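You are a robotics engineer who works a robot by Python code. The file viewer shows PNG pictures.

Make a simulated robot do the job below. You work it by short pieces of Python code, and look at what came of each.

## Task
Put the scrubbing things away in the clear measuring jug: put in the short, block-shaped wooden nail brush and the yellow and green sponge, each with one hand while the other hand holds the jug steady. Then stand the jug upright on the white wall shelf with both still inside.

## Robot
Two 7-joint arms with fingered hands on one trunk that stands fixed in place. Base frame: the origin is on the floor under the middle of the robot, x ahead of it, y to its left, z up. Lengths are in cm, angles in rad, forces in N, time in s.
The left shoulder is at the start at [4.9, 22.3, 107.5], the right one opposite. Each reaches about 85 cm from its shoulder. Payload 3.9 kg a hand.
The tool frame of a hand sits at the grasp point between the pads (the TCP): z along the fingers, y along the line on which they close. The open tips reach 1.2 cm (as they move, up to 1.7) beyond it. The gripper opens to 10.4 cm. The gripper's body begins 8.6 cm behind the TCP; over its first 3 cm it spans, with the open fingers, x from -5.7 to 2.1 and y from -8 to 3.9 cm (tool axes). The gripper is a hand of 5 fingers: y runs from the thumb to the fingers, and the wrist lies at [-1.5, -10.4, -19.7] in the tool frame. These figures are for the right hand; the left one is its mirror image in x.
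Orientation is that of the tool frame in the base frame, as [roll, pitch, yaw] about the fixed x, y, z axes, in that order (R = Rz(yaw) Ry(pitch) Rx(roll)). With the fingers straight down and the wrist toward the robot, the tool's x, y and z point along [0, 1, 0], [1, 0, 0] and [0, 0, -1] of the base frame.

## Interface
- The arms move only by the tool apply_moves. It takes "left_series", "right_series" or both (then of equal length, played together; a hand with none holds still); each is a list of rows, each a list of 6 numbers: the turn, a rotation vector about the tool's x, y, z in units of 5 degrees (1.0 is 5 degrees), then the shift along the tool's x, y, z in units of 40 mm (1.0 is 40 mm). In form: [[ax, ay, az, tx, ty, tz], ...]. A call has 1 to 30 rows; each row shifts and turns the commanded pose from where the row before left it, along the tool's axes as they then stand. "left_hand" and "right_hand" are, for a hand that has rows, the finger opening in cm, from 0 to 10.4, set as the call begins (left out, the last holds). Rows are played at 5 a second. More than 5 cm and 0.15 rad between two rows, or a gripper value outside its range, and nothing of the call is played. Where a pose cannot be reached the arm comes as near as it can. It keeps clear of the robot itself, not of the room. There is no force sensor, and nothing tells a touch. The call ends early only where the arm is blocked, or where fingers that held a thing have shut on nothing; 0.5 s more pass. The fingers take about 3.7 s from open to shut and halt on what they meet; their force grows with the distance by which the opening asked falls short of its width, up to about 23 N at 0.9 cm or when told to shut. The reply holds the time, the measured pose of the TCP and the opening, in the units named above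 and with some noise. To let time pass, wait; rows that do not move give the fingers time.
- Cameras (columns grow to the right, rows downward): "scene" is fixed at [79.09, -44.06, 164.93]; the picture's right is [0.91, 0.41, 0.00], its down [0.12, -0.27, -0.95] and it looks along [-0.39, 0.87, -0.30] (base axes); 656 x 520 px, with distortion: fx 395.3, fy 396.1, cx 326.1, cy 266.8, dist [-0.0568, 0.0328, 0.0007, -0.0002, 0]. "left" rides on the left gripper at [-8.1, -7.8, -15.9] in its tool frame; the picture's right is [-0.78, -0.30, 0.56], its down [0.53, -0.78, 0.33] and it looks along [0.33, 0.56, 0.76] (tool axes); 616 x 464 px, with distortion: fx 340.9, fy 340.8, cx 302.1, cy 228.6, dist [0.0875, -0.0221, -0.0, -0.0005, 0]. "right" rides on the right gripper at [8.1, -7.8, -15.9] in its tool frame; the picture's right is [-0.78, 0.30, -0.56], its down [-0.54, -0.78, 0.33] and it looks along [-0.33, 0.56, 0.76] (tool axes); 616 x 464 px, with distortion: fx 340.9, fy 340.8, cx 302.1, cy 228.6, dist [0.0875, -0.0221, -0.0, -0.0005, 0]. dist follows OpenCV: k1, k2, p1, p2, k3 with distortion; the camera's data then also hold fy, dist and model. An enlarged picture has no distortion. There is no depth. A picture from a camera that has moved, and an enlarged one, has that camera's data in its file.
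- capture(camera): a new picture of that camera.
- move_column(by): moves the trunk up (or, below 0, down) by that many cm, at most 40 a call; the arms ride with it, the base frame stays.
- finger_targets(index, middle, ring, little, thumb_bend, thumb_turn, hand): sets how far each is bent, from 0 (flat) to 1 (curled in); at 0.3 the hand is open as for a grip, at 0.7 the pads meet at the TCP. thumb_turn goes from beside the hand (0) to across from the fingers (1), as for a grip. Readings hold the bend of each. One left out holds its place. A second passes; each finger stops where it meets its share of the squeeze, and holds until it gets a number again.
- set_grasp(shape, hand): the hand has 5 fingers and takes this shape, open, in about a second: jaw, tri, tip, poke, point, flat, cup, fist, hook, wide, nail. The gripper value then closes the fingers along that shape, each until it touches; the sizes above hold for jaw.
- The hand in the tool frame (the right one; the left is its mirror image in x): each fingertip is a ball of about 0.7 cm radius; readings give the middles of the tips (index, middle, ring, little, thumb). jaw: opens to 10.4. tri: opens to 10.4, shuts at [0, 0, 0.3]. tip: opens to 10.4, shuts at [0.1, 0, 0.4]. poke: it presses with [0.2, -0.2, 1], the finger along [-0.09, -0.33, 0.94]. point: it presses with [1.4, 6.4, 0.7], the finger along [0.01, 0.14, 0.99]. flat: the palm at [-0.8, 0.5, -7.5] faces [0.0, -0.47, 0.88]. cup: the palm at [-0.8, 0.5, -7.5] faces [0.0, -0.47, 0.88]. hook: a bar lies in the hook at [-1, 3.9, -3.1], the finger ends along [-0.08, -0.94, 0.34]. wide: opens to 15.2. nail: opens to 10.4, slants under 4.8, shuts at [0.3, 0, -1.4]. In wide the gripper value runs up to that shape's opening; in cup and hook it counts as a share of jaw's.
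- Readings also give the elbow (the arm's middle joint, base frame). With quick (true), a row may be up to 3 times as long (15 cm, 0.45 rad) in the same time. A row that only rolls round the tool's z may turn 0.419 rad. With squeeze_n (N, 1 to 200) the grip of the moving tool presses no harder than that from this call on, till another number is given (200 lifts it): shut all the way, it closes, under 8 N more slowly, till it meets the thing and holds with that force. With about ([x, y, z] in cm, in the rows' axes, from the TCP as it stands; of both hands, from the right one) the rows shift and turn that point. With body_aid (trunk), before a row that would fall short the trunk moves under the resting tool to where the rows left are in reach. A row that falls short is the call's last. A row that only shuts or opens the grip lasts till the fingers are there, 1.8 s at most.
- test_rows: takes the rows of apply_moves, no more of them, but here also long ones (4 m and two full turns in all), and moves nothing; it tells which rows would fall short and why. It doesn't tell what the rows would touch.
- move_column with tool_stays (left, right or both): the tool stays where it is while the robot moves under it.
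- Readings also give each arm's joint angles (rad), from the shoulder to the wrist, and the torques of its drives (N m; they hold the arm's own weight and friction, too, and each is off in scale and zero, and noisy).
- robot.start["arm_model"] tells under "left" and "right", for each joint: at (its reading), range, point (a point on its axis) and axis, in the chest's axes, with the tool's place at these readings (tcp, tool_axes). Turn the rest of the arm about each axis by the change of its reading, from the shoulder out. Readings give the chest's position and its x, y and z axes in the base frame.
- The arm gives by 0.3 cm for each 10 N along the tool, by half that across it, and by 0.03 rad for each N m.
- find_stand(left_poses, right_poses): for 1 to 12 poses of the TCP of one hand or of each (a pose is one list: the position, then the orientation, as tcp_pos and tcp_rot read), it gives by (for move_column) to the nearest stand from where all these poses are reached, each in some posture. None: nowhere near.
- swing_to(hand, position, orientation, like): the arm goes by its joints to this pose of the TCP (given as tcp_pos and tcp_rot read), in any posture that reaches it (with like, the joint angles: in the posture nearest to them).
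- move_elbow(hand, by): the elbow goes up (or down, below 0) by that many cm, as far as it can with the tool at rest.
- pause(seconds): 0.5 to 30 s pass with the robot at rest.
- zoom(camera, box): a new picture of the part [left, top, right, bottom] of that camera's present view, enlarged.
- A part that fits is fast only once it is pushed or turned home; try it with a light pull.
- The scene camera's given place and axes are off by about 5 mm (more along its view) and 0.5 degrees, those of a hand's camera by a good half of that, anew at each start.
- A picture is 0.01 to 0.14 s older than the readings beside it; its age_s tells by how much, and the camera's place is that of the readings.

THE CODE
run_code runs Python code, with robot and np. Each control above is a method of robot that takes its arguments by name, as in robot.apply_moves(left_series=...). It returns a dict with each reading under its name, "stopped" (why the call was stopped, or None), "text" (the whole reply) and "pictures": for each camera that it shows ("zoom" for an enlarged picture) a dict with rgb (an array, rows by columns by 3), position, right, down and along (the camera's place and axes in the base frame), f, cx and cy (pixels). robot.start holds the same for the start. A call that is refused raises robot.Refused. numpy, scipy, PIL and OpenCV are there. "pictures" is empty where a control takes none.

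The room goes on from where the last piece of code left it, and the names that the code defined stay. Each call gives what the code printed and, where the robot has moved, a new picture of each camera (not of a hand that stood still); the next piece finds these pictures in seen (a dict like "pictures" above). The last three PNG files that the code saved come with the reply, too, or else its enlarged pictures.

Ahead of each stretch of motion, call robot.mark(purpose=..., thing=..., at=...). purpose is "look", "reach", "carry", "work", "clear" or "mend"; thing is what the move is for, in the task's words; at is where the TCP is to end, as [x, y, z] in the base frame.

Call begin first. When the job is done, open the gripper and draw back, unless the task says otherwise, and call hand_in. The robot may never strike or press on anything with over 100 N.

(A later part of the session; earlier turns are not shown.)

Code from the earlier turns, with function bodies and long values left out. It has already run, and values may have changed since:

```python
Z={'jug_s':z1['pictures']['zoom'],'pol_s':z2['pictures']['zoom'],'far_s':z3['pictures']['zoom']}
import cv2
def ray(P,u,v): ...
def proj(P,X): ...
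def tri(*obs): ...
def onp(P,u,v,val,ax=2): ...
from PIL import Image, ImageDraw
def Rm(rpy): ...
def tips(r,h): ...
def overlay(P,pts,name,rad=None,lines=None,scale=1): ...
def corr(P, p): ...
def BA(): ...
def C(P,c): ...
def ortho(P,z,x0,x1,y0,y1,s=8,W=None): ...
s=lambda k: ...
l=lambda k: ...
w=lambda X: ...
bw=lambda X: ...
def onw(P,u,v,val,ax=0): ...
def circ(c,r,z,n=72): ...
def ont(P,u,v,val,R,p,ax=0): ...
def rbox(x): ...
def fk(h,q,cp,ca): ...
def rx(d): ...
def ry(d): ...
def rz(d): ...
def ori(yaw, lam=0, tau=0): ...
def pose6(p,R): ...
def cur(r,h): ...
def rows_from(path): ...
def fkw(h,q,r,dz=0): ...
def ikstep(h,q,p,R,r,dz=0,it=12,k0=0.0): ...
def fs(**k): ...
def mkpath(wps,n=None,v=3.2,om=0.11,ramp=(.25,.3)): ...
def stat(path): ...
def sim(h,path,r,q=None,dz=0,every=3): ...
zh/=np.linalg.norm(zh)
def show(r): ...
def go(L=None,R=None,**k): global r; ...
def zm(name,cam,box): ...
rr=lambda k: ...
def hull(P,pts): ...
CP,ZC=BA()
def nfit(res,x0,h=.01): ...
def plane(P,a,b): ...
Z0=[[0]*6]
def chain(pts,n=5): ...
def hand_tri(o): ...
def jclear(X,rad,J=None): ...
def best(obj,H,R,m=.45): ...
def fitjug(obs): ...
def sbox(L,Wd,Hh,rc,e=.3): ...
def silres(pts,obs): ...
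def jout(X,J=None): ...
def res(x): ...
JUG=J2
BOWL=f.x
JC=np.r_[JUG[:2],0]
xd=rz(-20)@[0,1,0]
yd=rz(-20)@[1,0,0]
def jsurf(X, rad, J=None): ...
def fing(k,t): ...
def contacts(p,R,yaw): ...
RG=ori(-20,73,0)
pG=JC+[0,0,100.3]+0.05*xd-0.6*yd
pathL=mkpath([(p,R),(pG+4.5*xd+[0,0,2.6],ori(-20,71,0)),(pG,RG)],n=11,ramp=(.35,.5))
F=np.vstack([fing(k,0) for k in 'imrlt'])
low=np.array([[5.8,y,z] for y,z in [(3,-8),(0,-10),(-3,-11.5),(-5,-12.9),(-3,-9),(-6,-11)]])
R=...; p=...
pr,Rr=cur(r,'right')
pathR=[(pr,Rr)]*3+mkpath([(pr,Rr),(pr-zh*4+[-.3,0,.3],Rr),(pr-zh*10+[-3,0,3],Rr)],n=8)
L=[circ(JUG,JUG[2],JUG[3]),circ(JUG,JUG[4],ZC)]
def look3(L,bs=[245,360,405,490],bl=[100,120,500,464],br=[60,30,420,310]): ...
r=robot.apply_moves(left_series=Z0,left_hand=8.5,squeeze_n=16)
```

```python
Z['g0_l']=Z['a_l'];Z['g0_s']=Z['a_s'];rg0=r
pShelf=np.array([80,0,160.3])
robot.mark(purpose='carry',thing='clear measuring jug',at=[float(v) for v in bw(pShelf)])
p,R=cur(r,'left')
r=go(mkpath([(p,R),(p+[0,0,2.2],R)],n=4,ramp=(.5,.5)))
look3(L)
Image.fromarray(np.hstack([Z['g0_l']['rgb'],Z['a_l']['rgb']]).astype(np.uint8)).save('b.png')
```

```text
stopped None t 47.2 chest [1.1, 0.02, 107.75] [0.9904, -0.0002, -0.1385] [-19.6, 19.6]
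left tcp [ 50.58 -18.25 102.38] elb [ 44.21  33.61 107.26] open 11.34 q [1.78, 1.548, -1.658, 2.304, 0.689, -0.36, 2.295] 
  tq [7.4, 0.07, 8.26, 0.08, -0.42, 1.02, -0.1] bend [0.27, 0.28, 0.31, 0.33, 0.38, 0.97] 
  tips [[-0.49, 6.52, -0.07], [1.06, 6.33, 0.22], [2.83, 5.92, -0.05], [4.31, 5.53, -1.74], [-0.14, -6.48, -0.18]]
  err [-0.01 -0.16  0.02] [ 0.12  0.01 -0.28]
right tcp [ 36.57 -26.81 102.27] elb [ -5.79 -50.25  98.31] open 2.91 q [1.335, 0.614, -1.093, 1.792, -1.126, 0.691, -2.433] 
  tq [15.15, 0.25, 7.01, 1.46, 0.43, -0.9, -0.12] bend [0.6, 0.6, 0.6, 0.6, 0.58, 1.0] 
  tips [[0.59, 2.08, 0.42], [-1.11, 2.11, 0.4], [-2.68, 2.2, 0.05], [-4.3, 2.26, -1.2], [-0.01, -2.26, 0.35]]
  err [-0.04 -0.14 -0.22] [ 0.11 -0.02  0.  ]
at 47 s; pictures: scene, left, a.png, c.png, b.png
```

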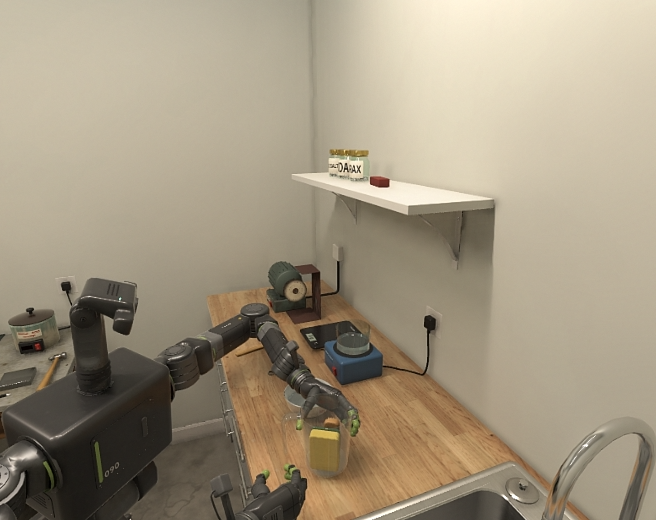

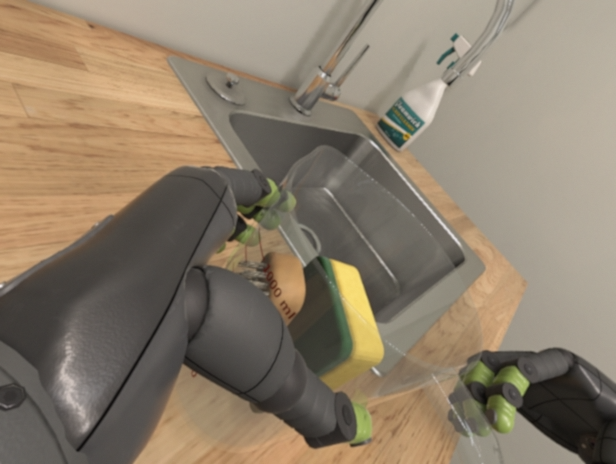

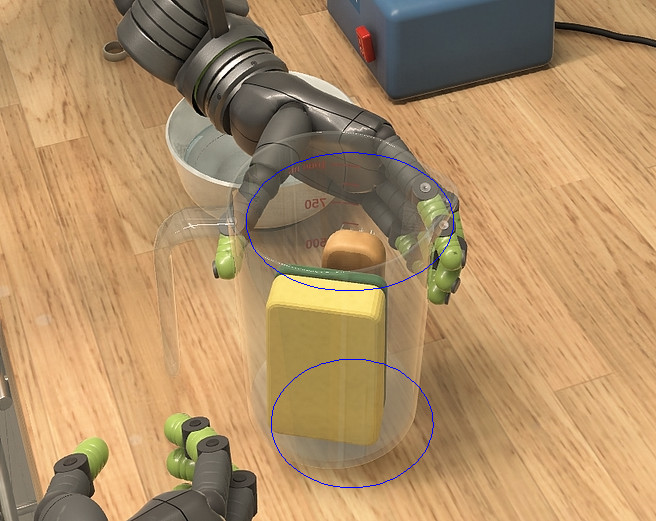

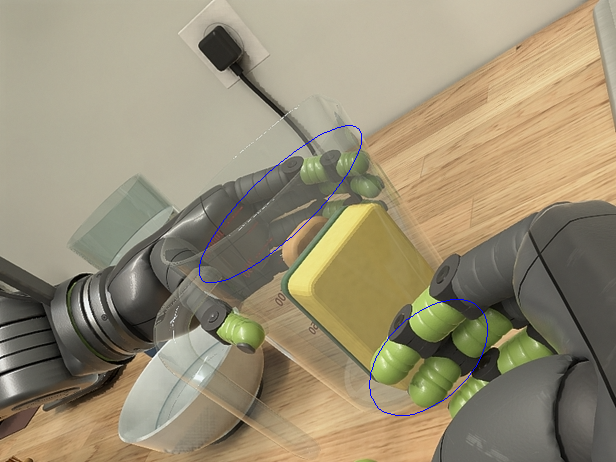

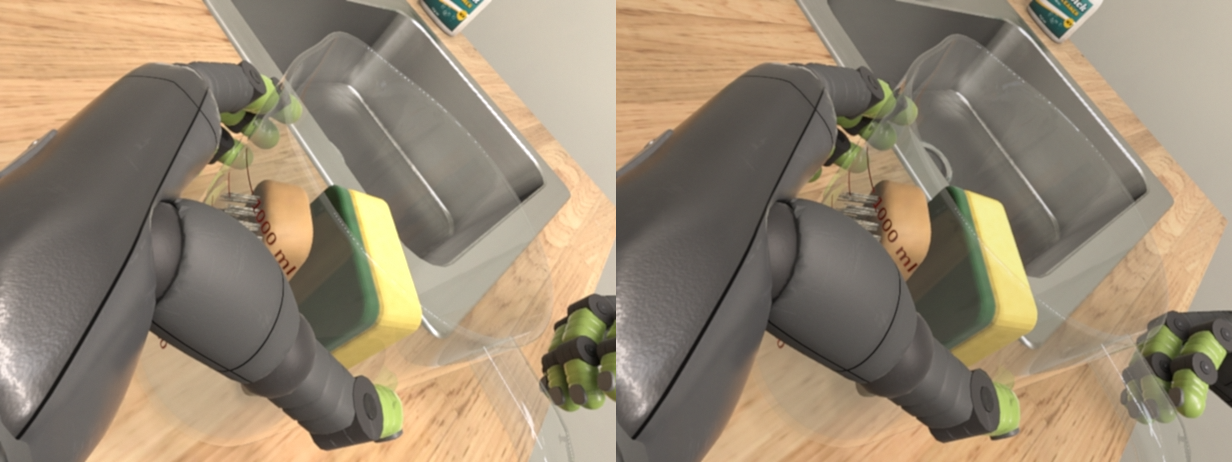

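```python
bx=[220,220,400,356]
A=zm('c1','left',bx)
r=robot.pause(seconds=2);show(r)
B=zm('c2','left',bx)
def shift(A,B,box):
    a=cv2.cvtColor(A['rgb'].astype(np.uint8),cv2.COLOR_RGB2GRAY);b=cv2.cvtColor(B['rgb'].astype(np.uint8),cv2.COLOR_RGB2GRAY)
    m=cv2.matchTemplate(b,a[box[1]:box[3],box[0]:box[2]],cv2.TM_CCOEFF_NORMED);_,v,_,loc=cv2.minMaxLoc(m);return loc[0]-box[0],loc[1]-box[1],round(v,2)
print(shift(A,B,[170,180,260,310]),shift(A,B,[340,150,470,300]))
zm('a_s','scene',[260,380,390,483])
```

```text
stopped None t 49.2 chest [1.1, 0.02, 107.75] [0.9904, -0.0002, -0.1385] [-19.6, 19.6]
left tcp [ 50.6  -18.24 102.38] elb [ 44.21  33.61 107.26] open 11.38 q [1.78, 1.548, -1.658, 2.304, 0.688, -0.36, 2.299] 
  tq [7.31, -0.47, 8.1, 0.52, -0.34, 0.94, -0.11] bend [0.27, 0.28, 0.31, 0.33, 0.38, 0.97] 
  tips [[-0.51, 6.54, -0.06], [1.06, 6.33, 0.22], [2.82, 5.72, 0.02], [4.31, 5.53, -1.74], [0.01, -6.35, -0.13]]
  err [ 0.01 -0.15  0.02] [ 0.05 -0.2  -0.2 ]
right tcp [ 36.57 -26.79 102.27] elb [ -5.79 -50.25  98.31] open 2.91 q [1.335, 0.614, -1.093, 1.792, -1.126, 0.691, -2.433] 
  tq [15.16, 0.65, 6.97, 1.88, 0.46, -0.9, -0.1] bend [0.6, 0.6, 0.6, 0.6, 0.58, 1.0] 
  tips [[0.59, 2.08, 0.42], [-1.11, 2.11, 0.4], [-2.68, 2.2, 0.05], [-4.3, 2.26, -1.2], [-0.01, -2.26, 0.35]]
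  err [-0.04 -0.13 -0.22] [ 0.11 -0.02  0.  ]
(-4, 2, 0.99) (1, 1, 0.99)
at 49 s; pictures: scene, 154_zoom.png, 156_zoom.png, 157_zoom.png
```

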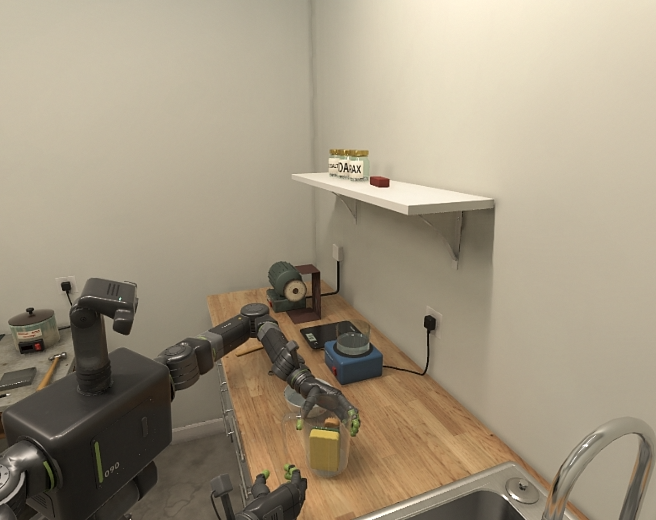

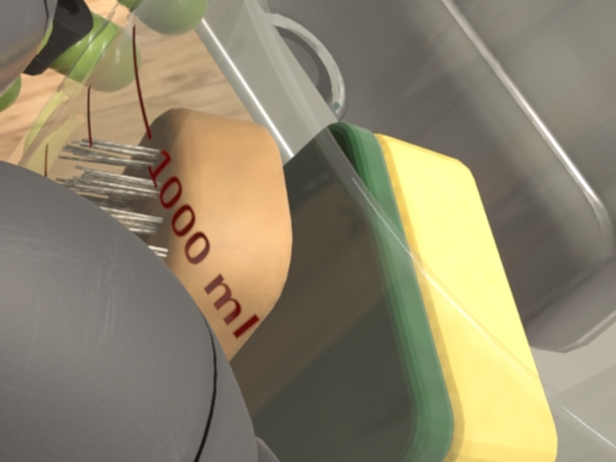

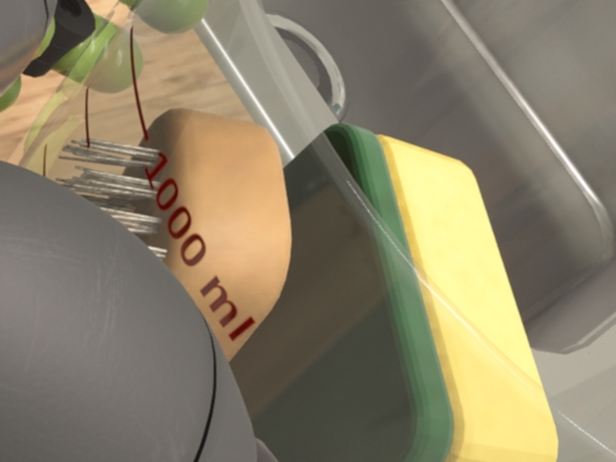

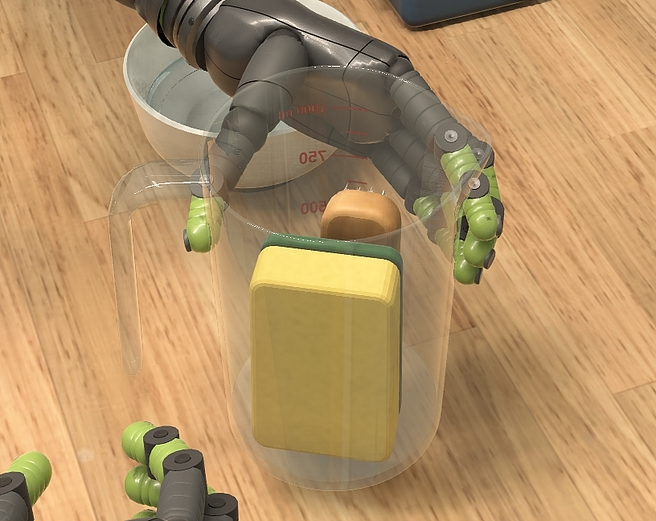

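```python
def fitjug3(obs,x0):
    # x: base centre (3), tilt about a and b (deg)
    def res(x):
        Rj=rx(x[3])@ry(x[4]);out=[]
        for P,top,L in obs:
            for u,v in L:
                o,d=ray(P,u,v);o=(w(o)-x[:3])@Rj;d=w(d)@Rj;h=JUG[3]-ZC if top else .2;rad=JUG[2] if top else JUG[4]
                t=np.linspace(0,2*np.pi,720);Cc=np.stack([rad*np.cos(t),rad*np.sin(t),np.full(720,h)],1)-o
                dist=np.linalg.norm(Cc-np.outer(Cc@d,d),axis=1).min()
                X=o+d*(h-o[2])/d[2];out.append(dist*np.sign(np.linalg.norm(X[:2])-rad))
        return np.array(out)
    f=nfit(res,np.array(x0,float),.03);print('jug pose',f.x,'res',f.fun);return f.x
obs=[(s('a_s'),1,[(207,150),(222,195),(270,229),(330,240),(390,232),(330,65),(270,80),(400,74)]),(s('a_s'),0,[(238,455),(280,483),(330,491),(390,475),(425,440)]),
     (l('a_l'),1,[(356,245),(400,289),(450,329),(500,348),(540,335),(420,92),(470,140)])]
p,R=cur(r,'left')
x=fitjug3(obs,[49.8,-19,93.2,0,2]);JT=((x[:3]-p)@R,R.T@rx(x[3])@ry(x[4]));print('in tool',JT[0],JT[1][:,2],'centre at tcp height',(x[:3]+rx(x[3])@ry(x[4])@[0,0,9]-p)@rz(-20))
r=robot.move_column(by=17);show(r)
Cc=zm('c3','left',bx);print(shift(B,Cc,[170,180,260,310]),shift(B,Cc,[340,150,470,300]))
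```

```text
jug pose [ 49.56 -18.59  93.04   0.36   1.92] res [-0.22 -0.05  0.07  0.04 -0.01  0.11 -0.12  0.25  0.16  0.08  0.01 -0.03 -0.01 -0.05 -0.02  0.1   0.14  0.04  0.1  -0.02]
in tool [ 8.72 -0.84  3.42] [-0.95  0.03 -0.3 ] centre at tcp height [-0.55 -0.63 -0.34]
stopped None t 51.8 chest [-2.78, 0.2, 125.02] [1.0, 0.0, -0.0046] [-36.6, 2.6]
left tcp [ 50.59 -18.17 119.4 ] elb [ 43.29  33.71 121.86] open 11.38 q [0.899, 1.41, -0.89, 2.176, 0.796, -0.396, 2.112] 
  tq [9.47, 6.71, 8.46, 1.46, -0.24, 1.03, -0.1] bend [0.27, 0.28, 0.31, 0.33, 0.38, 0.97] 
  tips [[-0.51, 6.54, -0.06], [1.06, 6.33, 0.22], [2.82, 5.72, 0.02], [4.31, 5.53, -1.74], [0.01, -6.35, -0.13]]
  err [ 0.   -0.07 17.04] [-0.2   0.12 -0.05]
right tcp [ 36.48 -26.99 119.39] elb [ -5.06 -44.64 111.36] open 2.91 q [1.047, 0.452, -0.831, 1.623, -1.274, 0.923, -2.478] 
  tq [16.61, 0.34, 6.54, 3.34, 0.61, -0.88, -0.01] bend [0.6, 0.6, 0.6, 0.6, 0.58, 1.0] 
  tips [[0.59, 2.08, 0.42], [-1.11, 2.11, 0.4], [-2.68, 2.2, 0.05], [-4.3, 2.26, -1.2], [-0.01, -2.26, 0.35]]
  err [-0.13 -0.32 16.9 ] [-0.09 -0.48  0.12]
(0, 0, 1.0) (-1, -2, 0.99)
at 52 s; pictures: scene, right, left, 160_zoom.png
```

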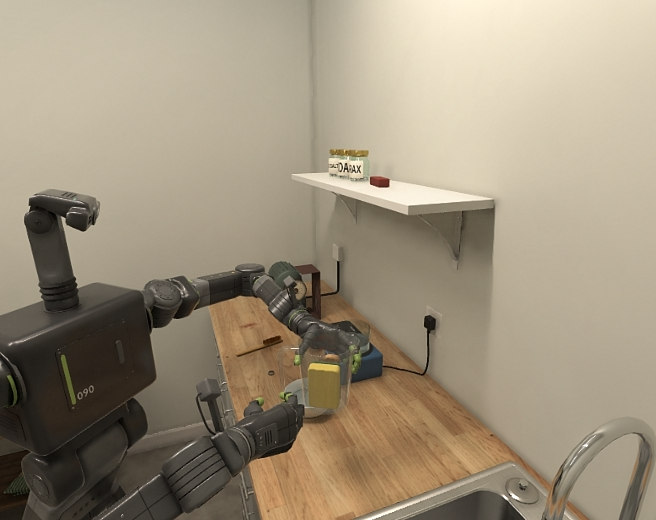

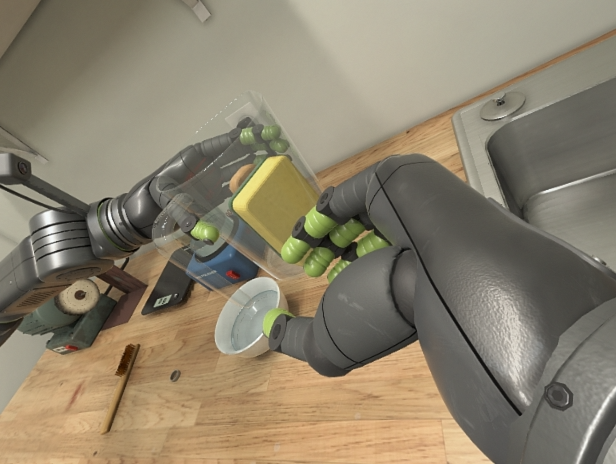

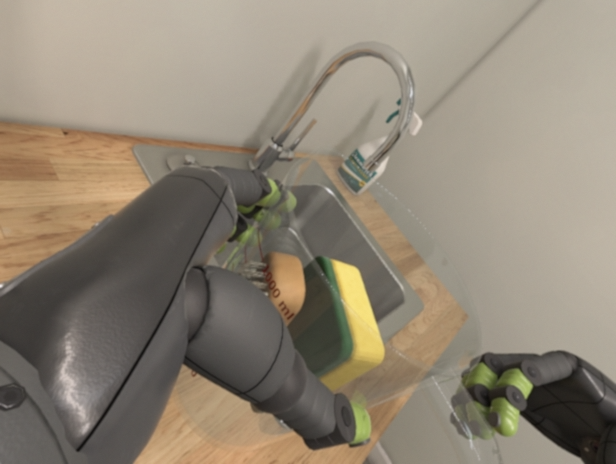

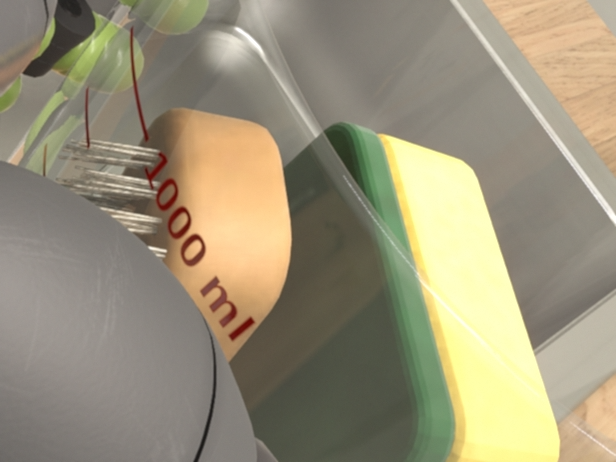

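```python
ZS=150.85;AS=70.8
def jp(base,psi):
    R=rz(psi)@JT[1].T;return np.array(base,float)-R@JT[0],R
p,R=cur(r,'left')
pathL=mkpath([(p,R),jp([54.5,-13,127],20),jp([59,-6.5,146],46),jp([65.5,-2.5,155],61),jp([73,-.8,155.2],68),jp([80.5,0,ZS+2.2],70)],n=30,ramp=(.2,.3))
print(stat(pathL));o=sim('left',pathL+[jp([80.5,0,ZS],70)],r,every=4)
tt=np.linspace(0,2*np.pi,36);JM=np.vstack([np.stack([rad*np.cos(tt),rad*np.sin(tt),np.full(36,h)],1) for rad,h in [(4.9,0),(5.2,3),(7.6,4),(7.6,9),(7.4,14.6)]])
def shclear(X): return np.hypot(np.maximum(0,AS-X[:,0]),np.maximum(0,np.maximum(X[:,2]-ZS,ZS-2.2-X[:,2]))).min()
print(np.array([shclear((JM@JT[1].T+JT[0])@R.T+p) for p,R in pathL]))
print(robot.test_rows(left_series=rows_from(pathL))['text'])
```

```text
(30, np.float64(3.18), np.float64(0.068))
0 tcp [ 50.59 -18.17 119.4 ] elb [ 43.58  33.53 121.69] wr [ 47.43   3.54 123.75] q [ 0.91  1.4  -0.89  2.17  0.82 -0.4   2.09] 0.0
4 tcp [ 51.64 -16.93 123.01] elb [ 43.21  34.23 122.86] wr [ 46.87   4.49 127.35] q [ 0.98  1.44 -0.85  2.2   0.87 -0.51  2.12] 0.0
8 tcp [ 54.28 -13.55 132.92] elb [ 43.56  33.85 124.26] wr [ 45.26   6.47 137.15] q [ 1.2   1.43 -0.71  2.2   1.02 -0.88  2.1 ] 0.0
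12 tcp [ 56.38  -9.88 143.63] elb [ 46.7   28.16 126.06] wr [ 42.79   7.39 147.78] q [ 1.53  1.23 -0.63  2.07  1.01 -1.41  2.06] 0.0
16 tcp [ 58.95  -5.99 154.57] elb [ 47.83  21.41 132.86] wr [ 41.3    7.09 158.76] q [ 1.91  0.98 -0.72  1.79  0.82 -1.79  1.96] 0.0
20 tcp [ 64.88  -1.89 164.07] elb [ 45.57  17.54 140.22] wr [ 44.42   6.1  168.25] q [ 2.2   0.79 -0.87  1.32  0.54 -1.8   1.78] 0.0
24 tcp [ 74.81   0.29 164.13] elb [ 45.12  15.83 141.21] wr [ 53.38   5.1  168.32] q [ 2.21  0.73 -0.95  0.96  0.4  -1.55  1.73] 0.0
28 tcp [ 79.76   0.77 162.62] elb [ 45.11  14.83 141.24] wr [ 58.23   5.19 166.79] q [ 2.2   0.7  -0.96  0.78  0.38 -1.39  1.7 ] 0.001
31 tcp [ 80.37   0.82 160.21] elb [ 46.23  16.01 139.05] wr [ 58.83   5.18 164.4 ] q [ 2.13  0.76 -0.95  0.89  0.39 -1.4   1.75] 0.0
[27.7  27.47 26.77 25.62 24.01 21.95 19.46 16.83 14.32 11.97  9.93  8.38  7.47  6.96  6.09  5.38  4.49  3.63  4.41  3.84  3.99  4.66  4.72  4.39
  3.92  3.44  3.01  2.66  2.41  2.25  2.2 ]
every row is in reach
left fingertips at the last pose, as now bent (base frame): [[55.9, 63.5, 163.4], [55.6, 63.4, 161.7], [55.0, 62.9, 160.1], [52.9, 62.4, 159.2], [56.7, 50.7, 162.4]]
at 52 s; pictures: scene
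```

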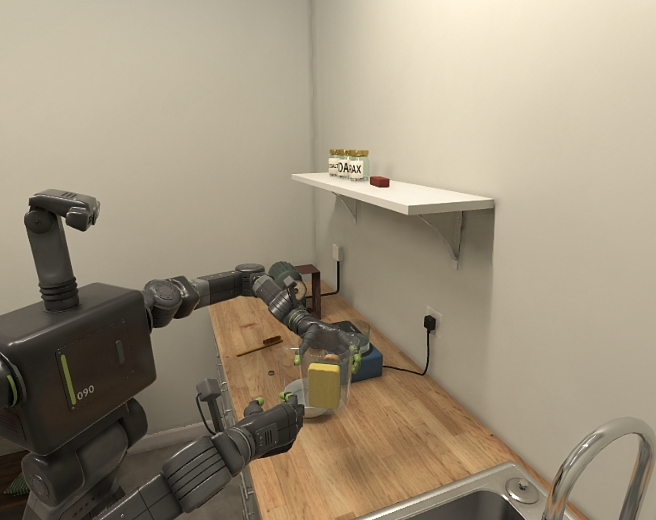

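```python
r=go(pathL)
p,R=cur(r,'left');base=p+R@JT[0];Rj=R@JT[1];print(base,Rj[:,2])
def jl(base,Rj): return [bw(np.stack([rad*np.cos(tt),rad*np.sin(tt),np.full(36,h)],1)@Rj.T+base) for rad,h in [(JUG[4],0),(JUG[2],JUG[3]-ZC)]]
shl=bw([[AS,40,ZS],[AS,-14.8,ZS],[94.3,-14.8,ZS],[94.3,40,ZS]])
D=zm('c4','left',bx);print(shift(B,D,[170,180,260,310]))
zm('p_s','scene',[340,95,505,226]);overlay(s('p_s'),None,'a.png',lines=jl(base,Rj)+[shl,circ(base,JUG[4],ZS)],scale=2)
Z['p_l']=r['pictures']['left'] if 'left' in r['pictures'] else robot.capture(camera='left')['pictures']['left']
overlay(l('p_l'),None,'b.png',lines=jl(base,Rj)+[shl],scale=2)
```

```text
stopped None t 58.8 chest [-2.7, 0.16, 125.15] [1.0, 0.0, -0.0051] [-36.6, 2.6]
left tcp [ 80.11   0.98 162.54] elb [ 44.78  15.32 141.12] open 11.46 q [2.192, 0.71, -0.955, 0.792, 0.372, -1.384, 1.702] 
  tq [13.36, -5.5, 3.17, 3.92, -0.42, 1.4, -0.07] bend [0.27, 0.28, 0.31, 0.33, 0.38, 0.97] 
  tips [[-0.51, 6.54, -0.06], [1.06, 6.33, 0.07], [2.76, 5.89, 0.05], [4.31, 5.53, -1.74], [0.01, -6.35, -0.13]]
  err [-0.26  0.16  0.13] [ 0.1  -0.29  0.16]
right tcp [ 36.51 -26.83 119.39] elb [ -5.35 -44.71 111.37] open 2.91 q [1.047, 0.454, -0.831, 1.628, -1.274, 0.92, -2.475] 
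  tq [15.77, 0.49, 6.33, 3.14, 0.54, -0.9, -0.01] bend [0.6, 0.6, 0.6, 0.6, 0.58, 1.0] 
  tips [[0.59, 2.08, 0.42], [-1.11, 2.11, 0.4], [-2.68, 2.2, 0.05], [-4.3, 2.26, -1.2], [-0.01, -2.26, 0.35]]
  err [-0.1  -0.16 16.9 ] [-0.18 -0.36  0.05]
[ 80.29   0.17 153.18] [-0.01 -0.    1.  ]
(-3, 0, 0.98)
at 59 s; pictures: scene, left, a.png, b.png
```

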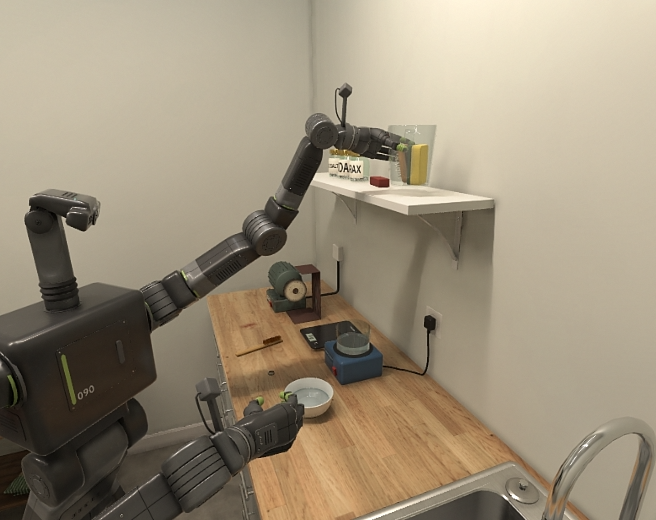

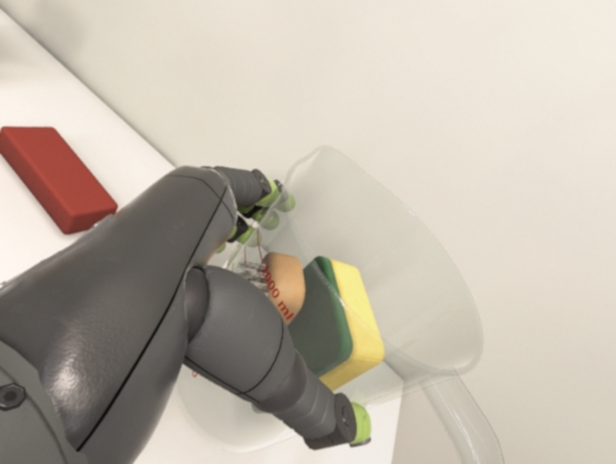

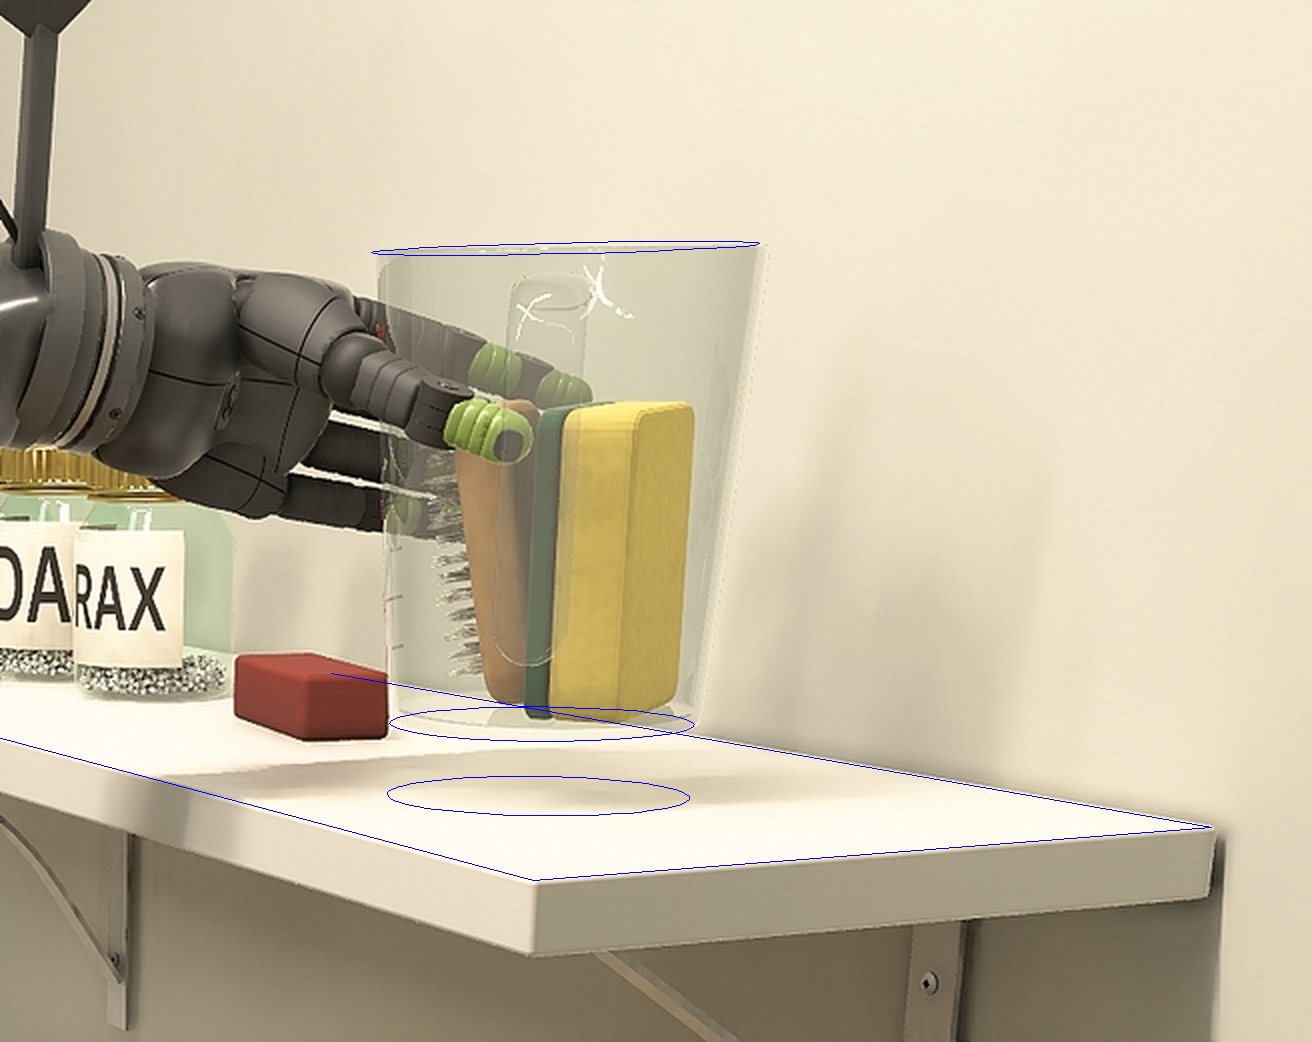

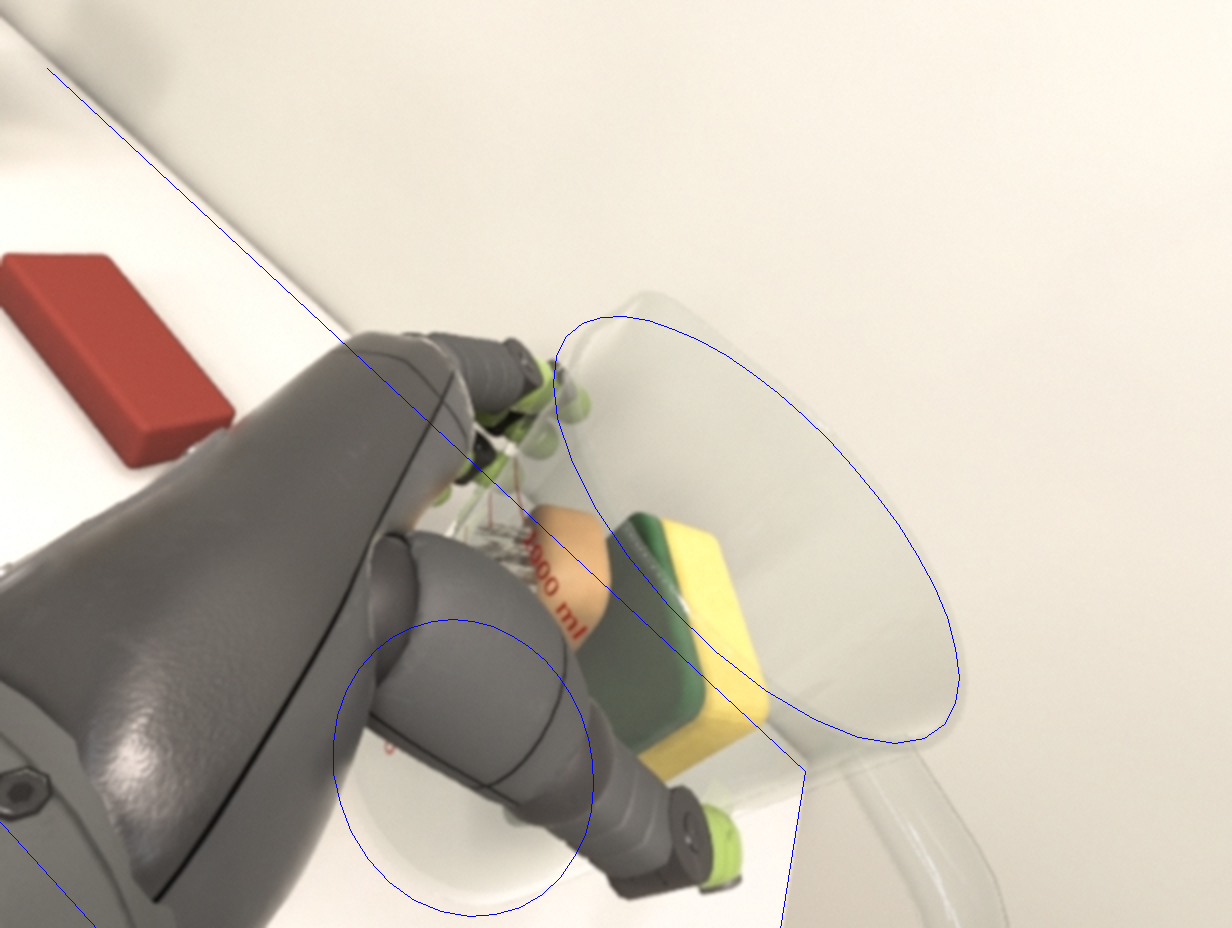

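```python
p,R=cur(r,'left')
r=go(mkpath([(p,R),(p+[0,0,-2.5],R)],n=6,ramp=(.3,.65)))
p,R=cur(r,'left');base=p+R@JT[0];Rj=R@JT[1];print(base,Rj[:,2])
E=zm('c5','left',bx);print(shift(D,E,[170,180,260,310]))
zm('p_s','scene',[360,120,470,208]);overlay(s('p_s'),None,'a.png',lines=[circ(base+[.2,0,0],JUG[4],ZS)],scale=2)
```

```text
stopped None t 60.5 chest [-2.77, 0.23, 125.07] [1.0, 0.0001, -0.0046] [-36.6, 2.6]
left tcp [ 80.18   0.91 160.11] elb [ 46.24  16.07 138.91] open 11.46 q [2.115, 0.777, -0.937, 0.927, 0.38, -1.417, 1.749] 
  tq [12.62, -5.65, 2.66, 2.84, -0.21, 1.05, -0.28] bend [0.27, 0.28, 0.31, 0.33, 0.38, 0.96] 
  tips [[-0.51, 6.54, -0.06], [1.06, 6.33, 0.07], [2.76, 5.89, 0.05], [4.31, 5.53, -1.74], [-0.12, -6.4, -0.08]]
  err [ 0.07 -0.07  0.07] [-0.17  0.01 -0.1 ]
right tcp [ 36.47 -26.81 119.4 ] elb [ -5.35 -44.71 111.37] open 2.91 q [1.047, 0.454, -0.831, 1.627, -1.274, 0.92, -2.477] 
  tq [15.64, -0.06, 6.22, 2.52, 0.64, -0.85, -0.07] bend [0.6, 0.6, 0.6, 0.6, 0.58, 1.0] 
  tips [[0.59, 2.08, 0.42], [-1.11, 2.11, 0.4], [-2.68, 2.2, 0.05], [-4.3, 2.26, -1.2], [-0.01, -2.26, 0.35]]
  err [-0.14 -0.14 16.91] [-0.18 -0.36  0.05]
[ 80.35   0.07 150.75] [-0.  0.  1.]
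(-1, -2, 0.99)
at 61 s; pictures: scene, left, a.png
```

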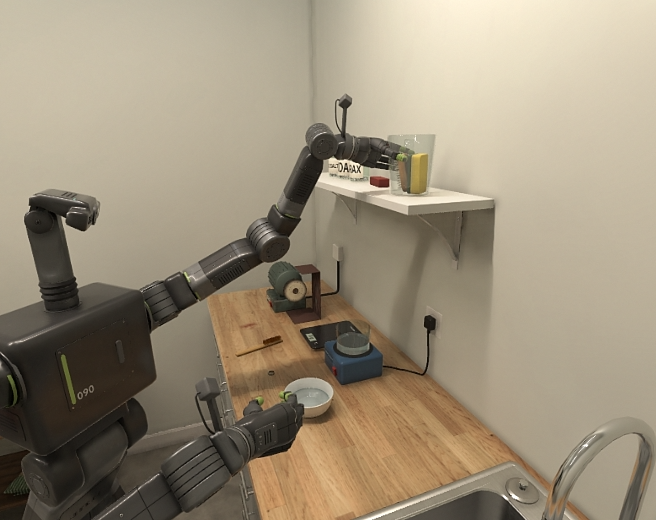

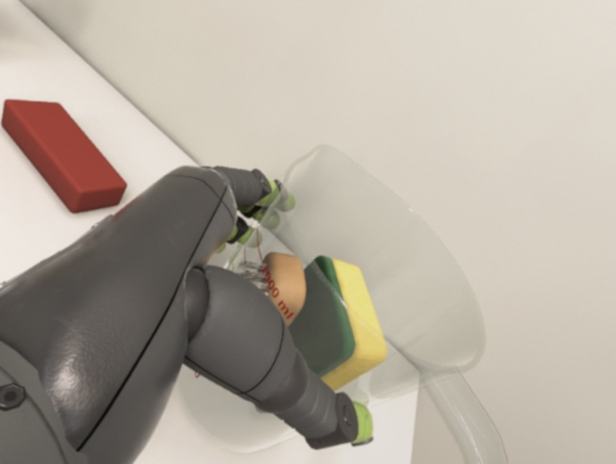

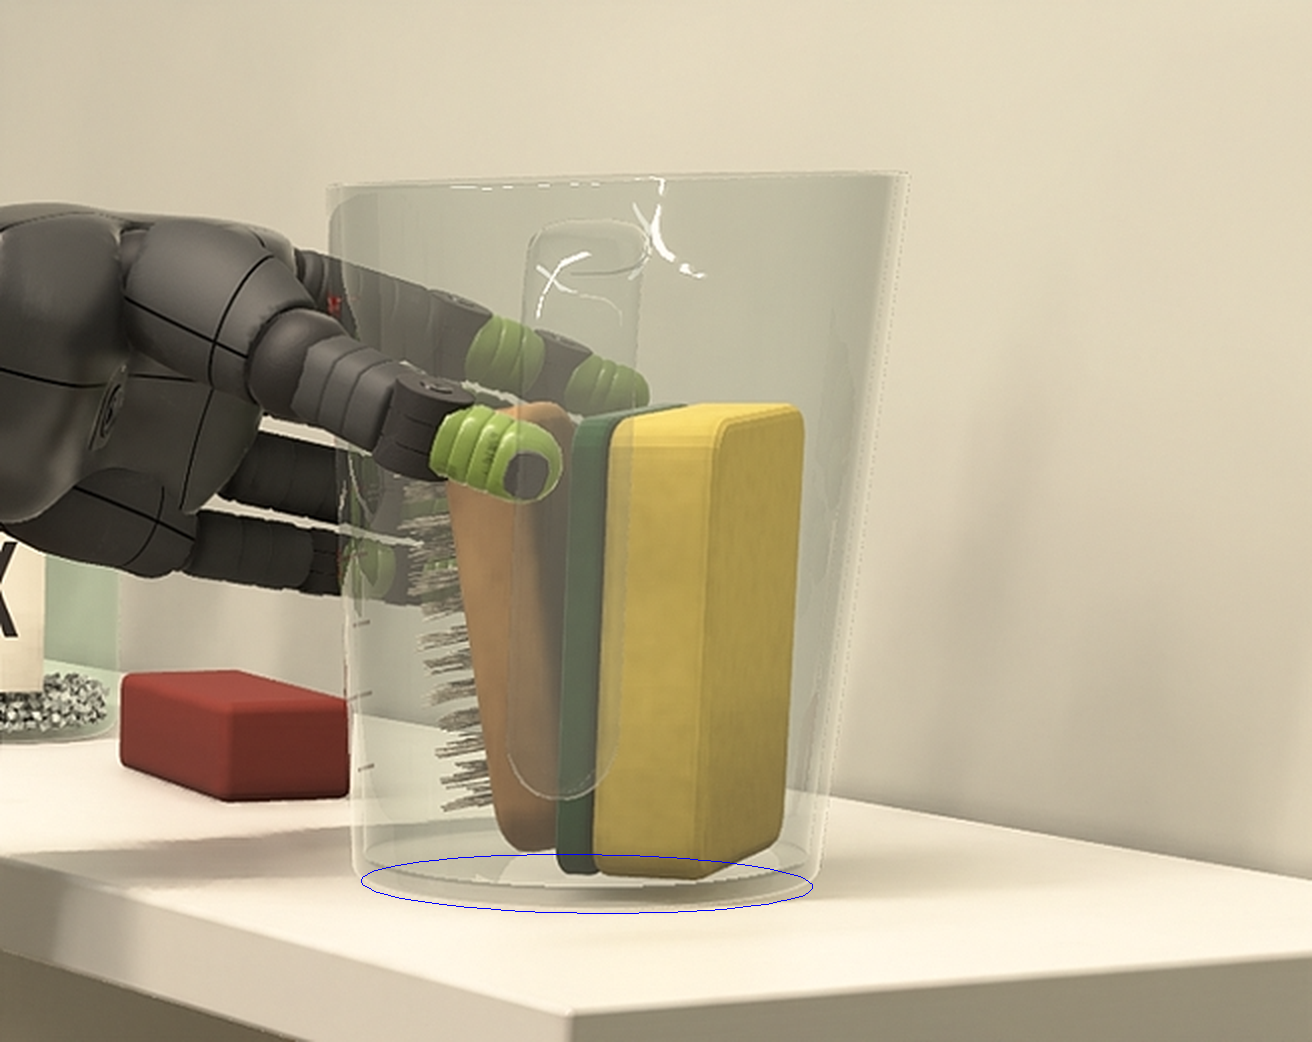

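```python
p,R=cur(r,'left');bd=rz(50)@[0,1,0];pEnd=p+bd*15+[-4,0,.5]
robot.mark(purpose='clear',thing='clear measuring jug',at=[float(v) for v in bw(pEnd)])
r=robot.apply_moves(left_series=Z0,left_hand=14.3);show(r)
zm('p_s','scene',[360,120,470,208])
```

```text
stopped None t 62.0 chest [-2.74, 0.21, 125.07] [1.0, 0.0, -0.0049] [-36.6, 2.6]
left tcp [ 80.28   0.75 160.1 ] elb [ 46.24  16.07 138.91] open 14.41 q [2.114, 0.777, -0.935, 0.927, 0.382, -1.417, 1.749] 
  tq [12.49, -4.62, 3.12, 2.9, -0.4, 0.94, -0.18] bend [0.18, 0.19, 0.16, 0.07, 0.0, 1.0] 
  tips [[-0.62, 7.85, -1.13], [1.04, 7.74, -0.89], [2.81, 7.84, -1.36], [4.36, 7.32, -3.25], [-0.02, -7.87, -1.14]]
  err [ 0.17 -0.23  0.06] [ 0.01 -0.01 -0.12]
right tcp [ 36.49 -26.83 119.39] elb [ -5.35 -44.71 111.37] open 2.91 q [1.047, 0.454, -0.831, 1.627, -1.274, 0.92, -2.477] 
  tq [15.91, 0.01, 6.33, 2.95, 0.61, -0.88, -0.04] bend [0.6, 0.6, 0.6, 0.6, 0.58, 1.0] 
  tips [[0.59, 2.08, 0.42], [-1.11, 2.11, 0.4], [-2.68, 2.2, 0.05], [-4.3, 2.26, -1.2], [-0.01, -2.26, 0.35]]
  err [-0.12 -0.16 16.9 ] [-0.18 -0.36  0.05]
at 62 s; pictures: scene, left, 174_zoom.png
```

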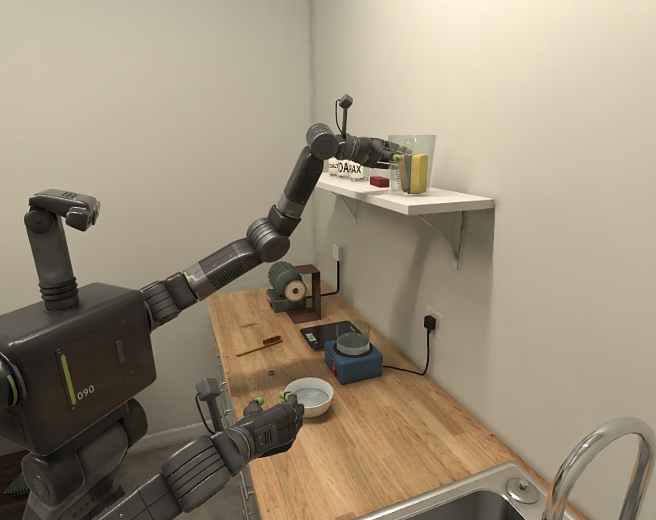

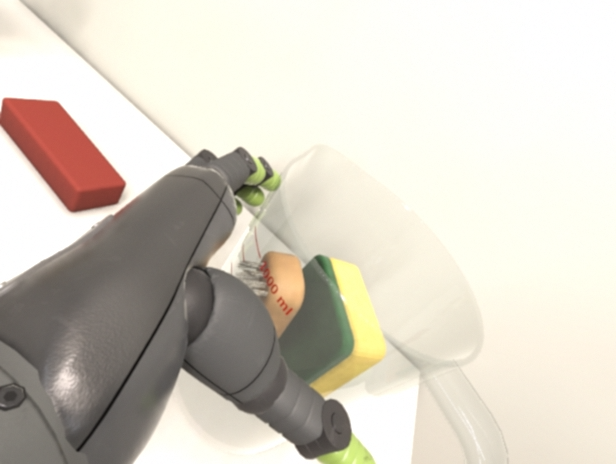

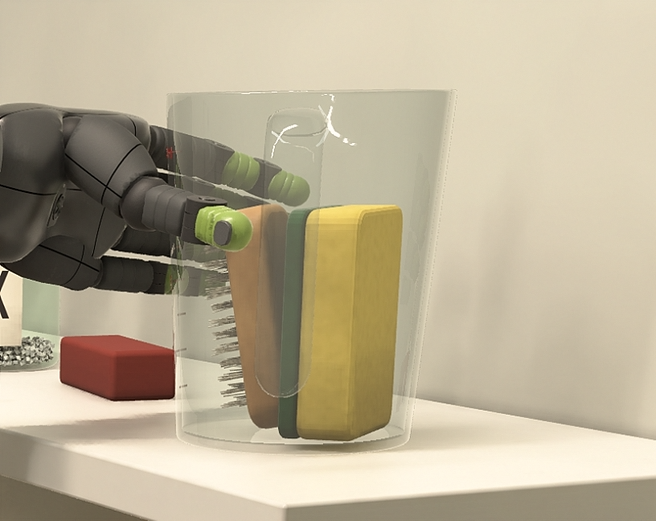

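```python
p,R=cur(r,'left');pEnd=p+bd*16+[-7,0,0]
pathL=mkpath([(p,R),(p+bd*4+[0,0,.4],R),(p+bd*9+[-1,0,.6],R),(pEnd,R)],n=11,ramp=(.35,.3))
t=robot.test_rows(left_series=rows_from(pathL))['text'];print(t,stat(pathL))
if t.startswith('every row'):
    robot.mark(purpose='clear',thing='clear measuring jug',at=[float(v) for v in bw(pEnd)])
    r=go(pathL)
    zm('e1','scene',[320,105,505,252])
    e2=zm('e2','scene',[210,330,450,520])
    Image.fromarray(np.hstack([Z['mid_s']['rgb'],e2['rgb']]).astype(np.uint8)).save('a.png')
    Image.fromarray(Z['e1']['rgb'].astype(np.uint8)).save('b.png')
    e3=zm('e3','scene',[310,290,420,390])
    Image.fromarray(np.hstack([Z['pol_s']['rgb'],e3['rgb']]).astype(np.uint8)).save('c.png')
```

```text
every row is in reach
left fingertips at the last pose, as now bent (base frame): [[33.9, 58.4, 161.3], [33.6, 58.5, 159.6], [32.7, 58.6, 158.1], [30.5, 57.8, 157.1], [35.0, 42.8, 160.2]] (11, np.float64(2.97), np.float64(0.0))
stopped None t 64.9 chest [-2.81, 0.19, 125.16] [1.0, 0.0, -0.004] [-36.6, 2.6]
left tcp [ 60.81  11.09 160.34] elb [ 44.9   26.71 137.1 ] open 14.42 q [2.278, 1.084, -0.913, 1.672, 0.613, -2.011, 1.817] 
  tq [6.18, -7.0, 2.73, -0.63, -0.41, 1.03, -0.21] bend [0.18, 0.19, 0.16, 0.04, 0.0, 1.0] 
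  tips [[-0.62, 7.85, -1.13], [1.04, 7.74, -0.89], [2.81, 7.84, -1.36], [4.45, 7.42, -3.37], [-0.02, -7.87, -1.14]]
  err [-0.21  0.05  0.24] [0. 0. 0.]
right tcp [ 36.49 -26.8  119.39] elb [ -5.13 -44.5  111.43] open 2.91 q [1.045, 0.452, -0.831, 1.623, -1.274, 0.922, -2.48] 
  tq [15.98, 0.85, 6.32, 2.81, 0.57, -0.84, -0.05] bend [0.6, 0.6, 0.6, 0.6, 0.58, 1.0] 
  tips [[0.59, 2.08, 0.42], [-1.11, 2.11, 0.4], [-2.68, 2.2, 0.05], [-4.3, 2.26, -1.2], [-0.01, -2.26, 0.35]]
  err [-0.12 -0.13 16.9 ] [-0.18 -0.36  0.05]
at 65 s; pictures: scene, left, a.png, b.png, c.png
```

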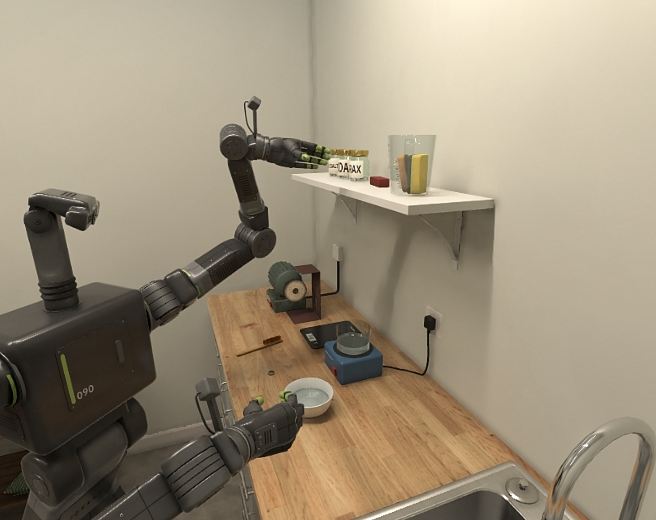

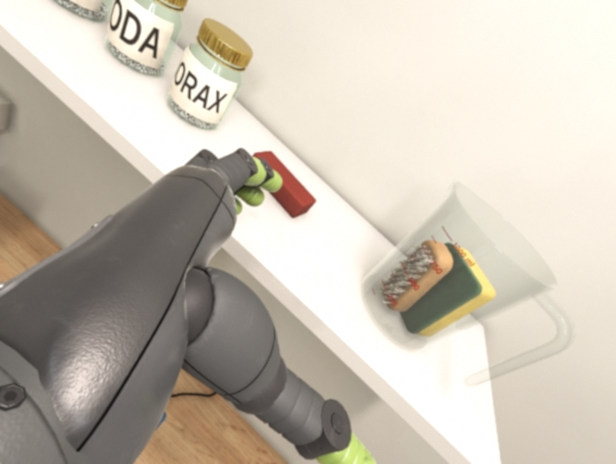

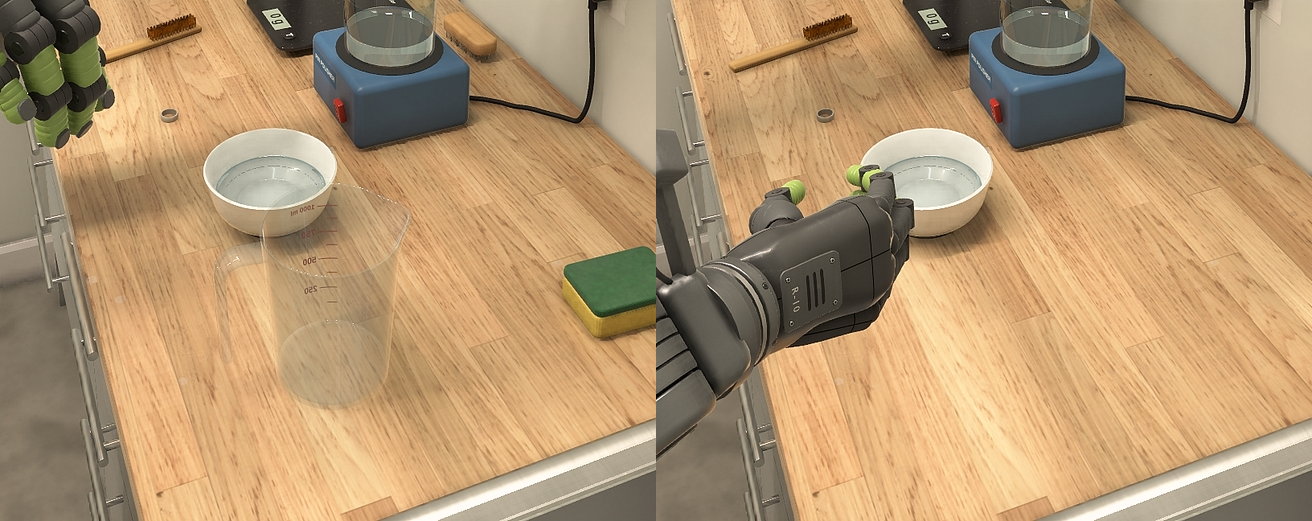

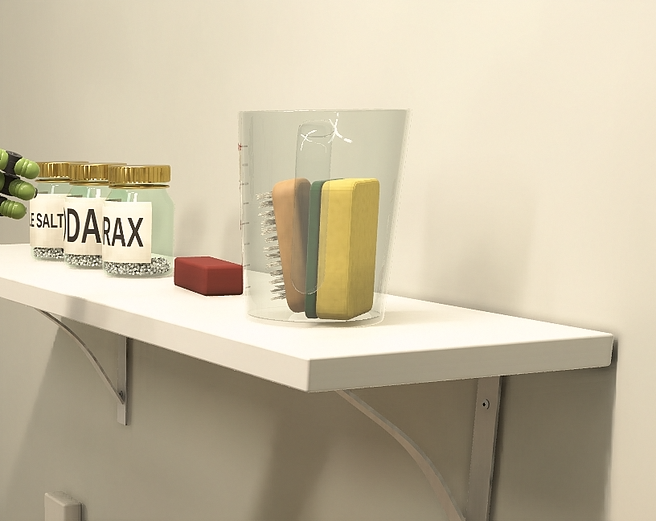

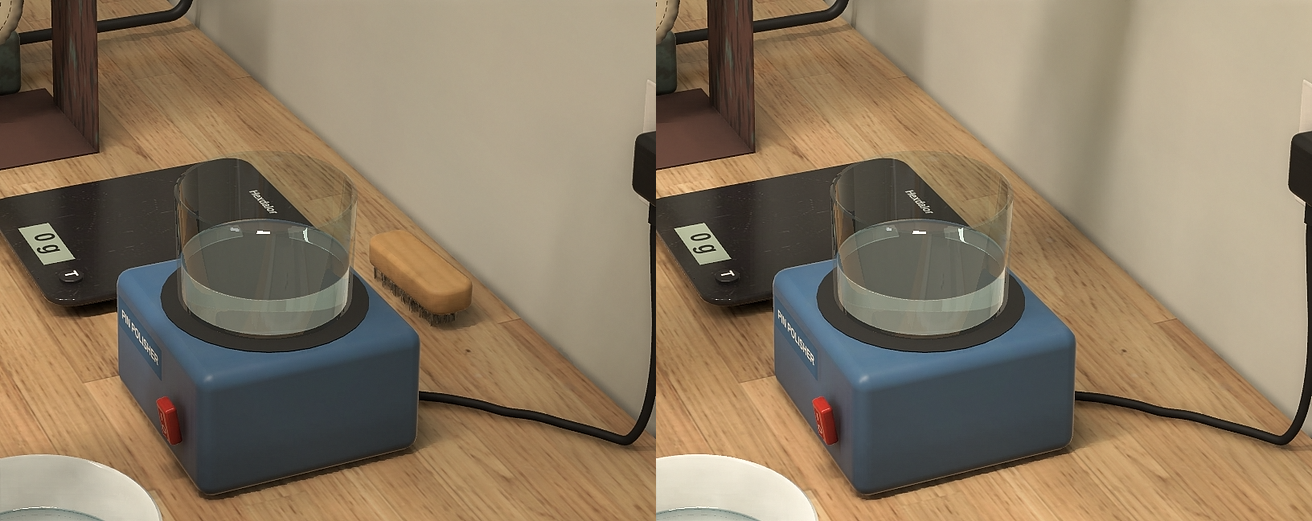

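Request:
hand_in()

```text
Handed in.
```

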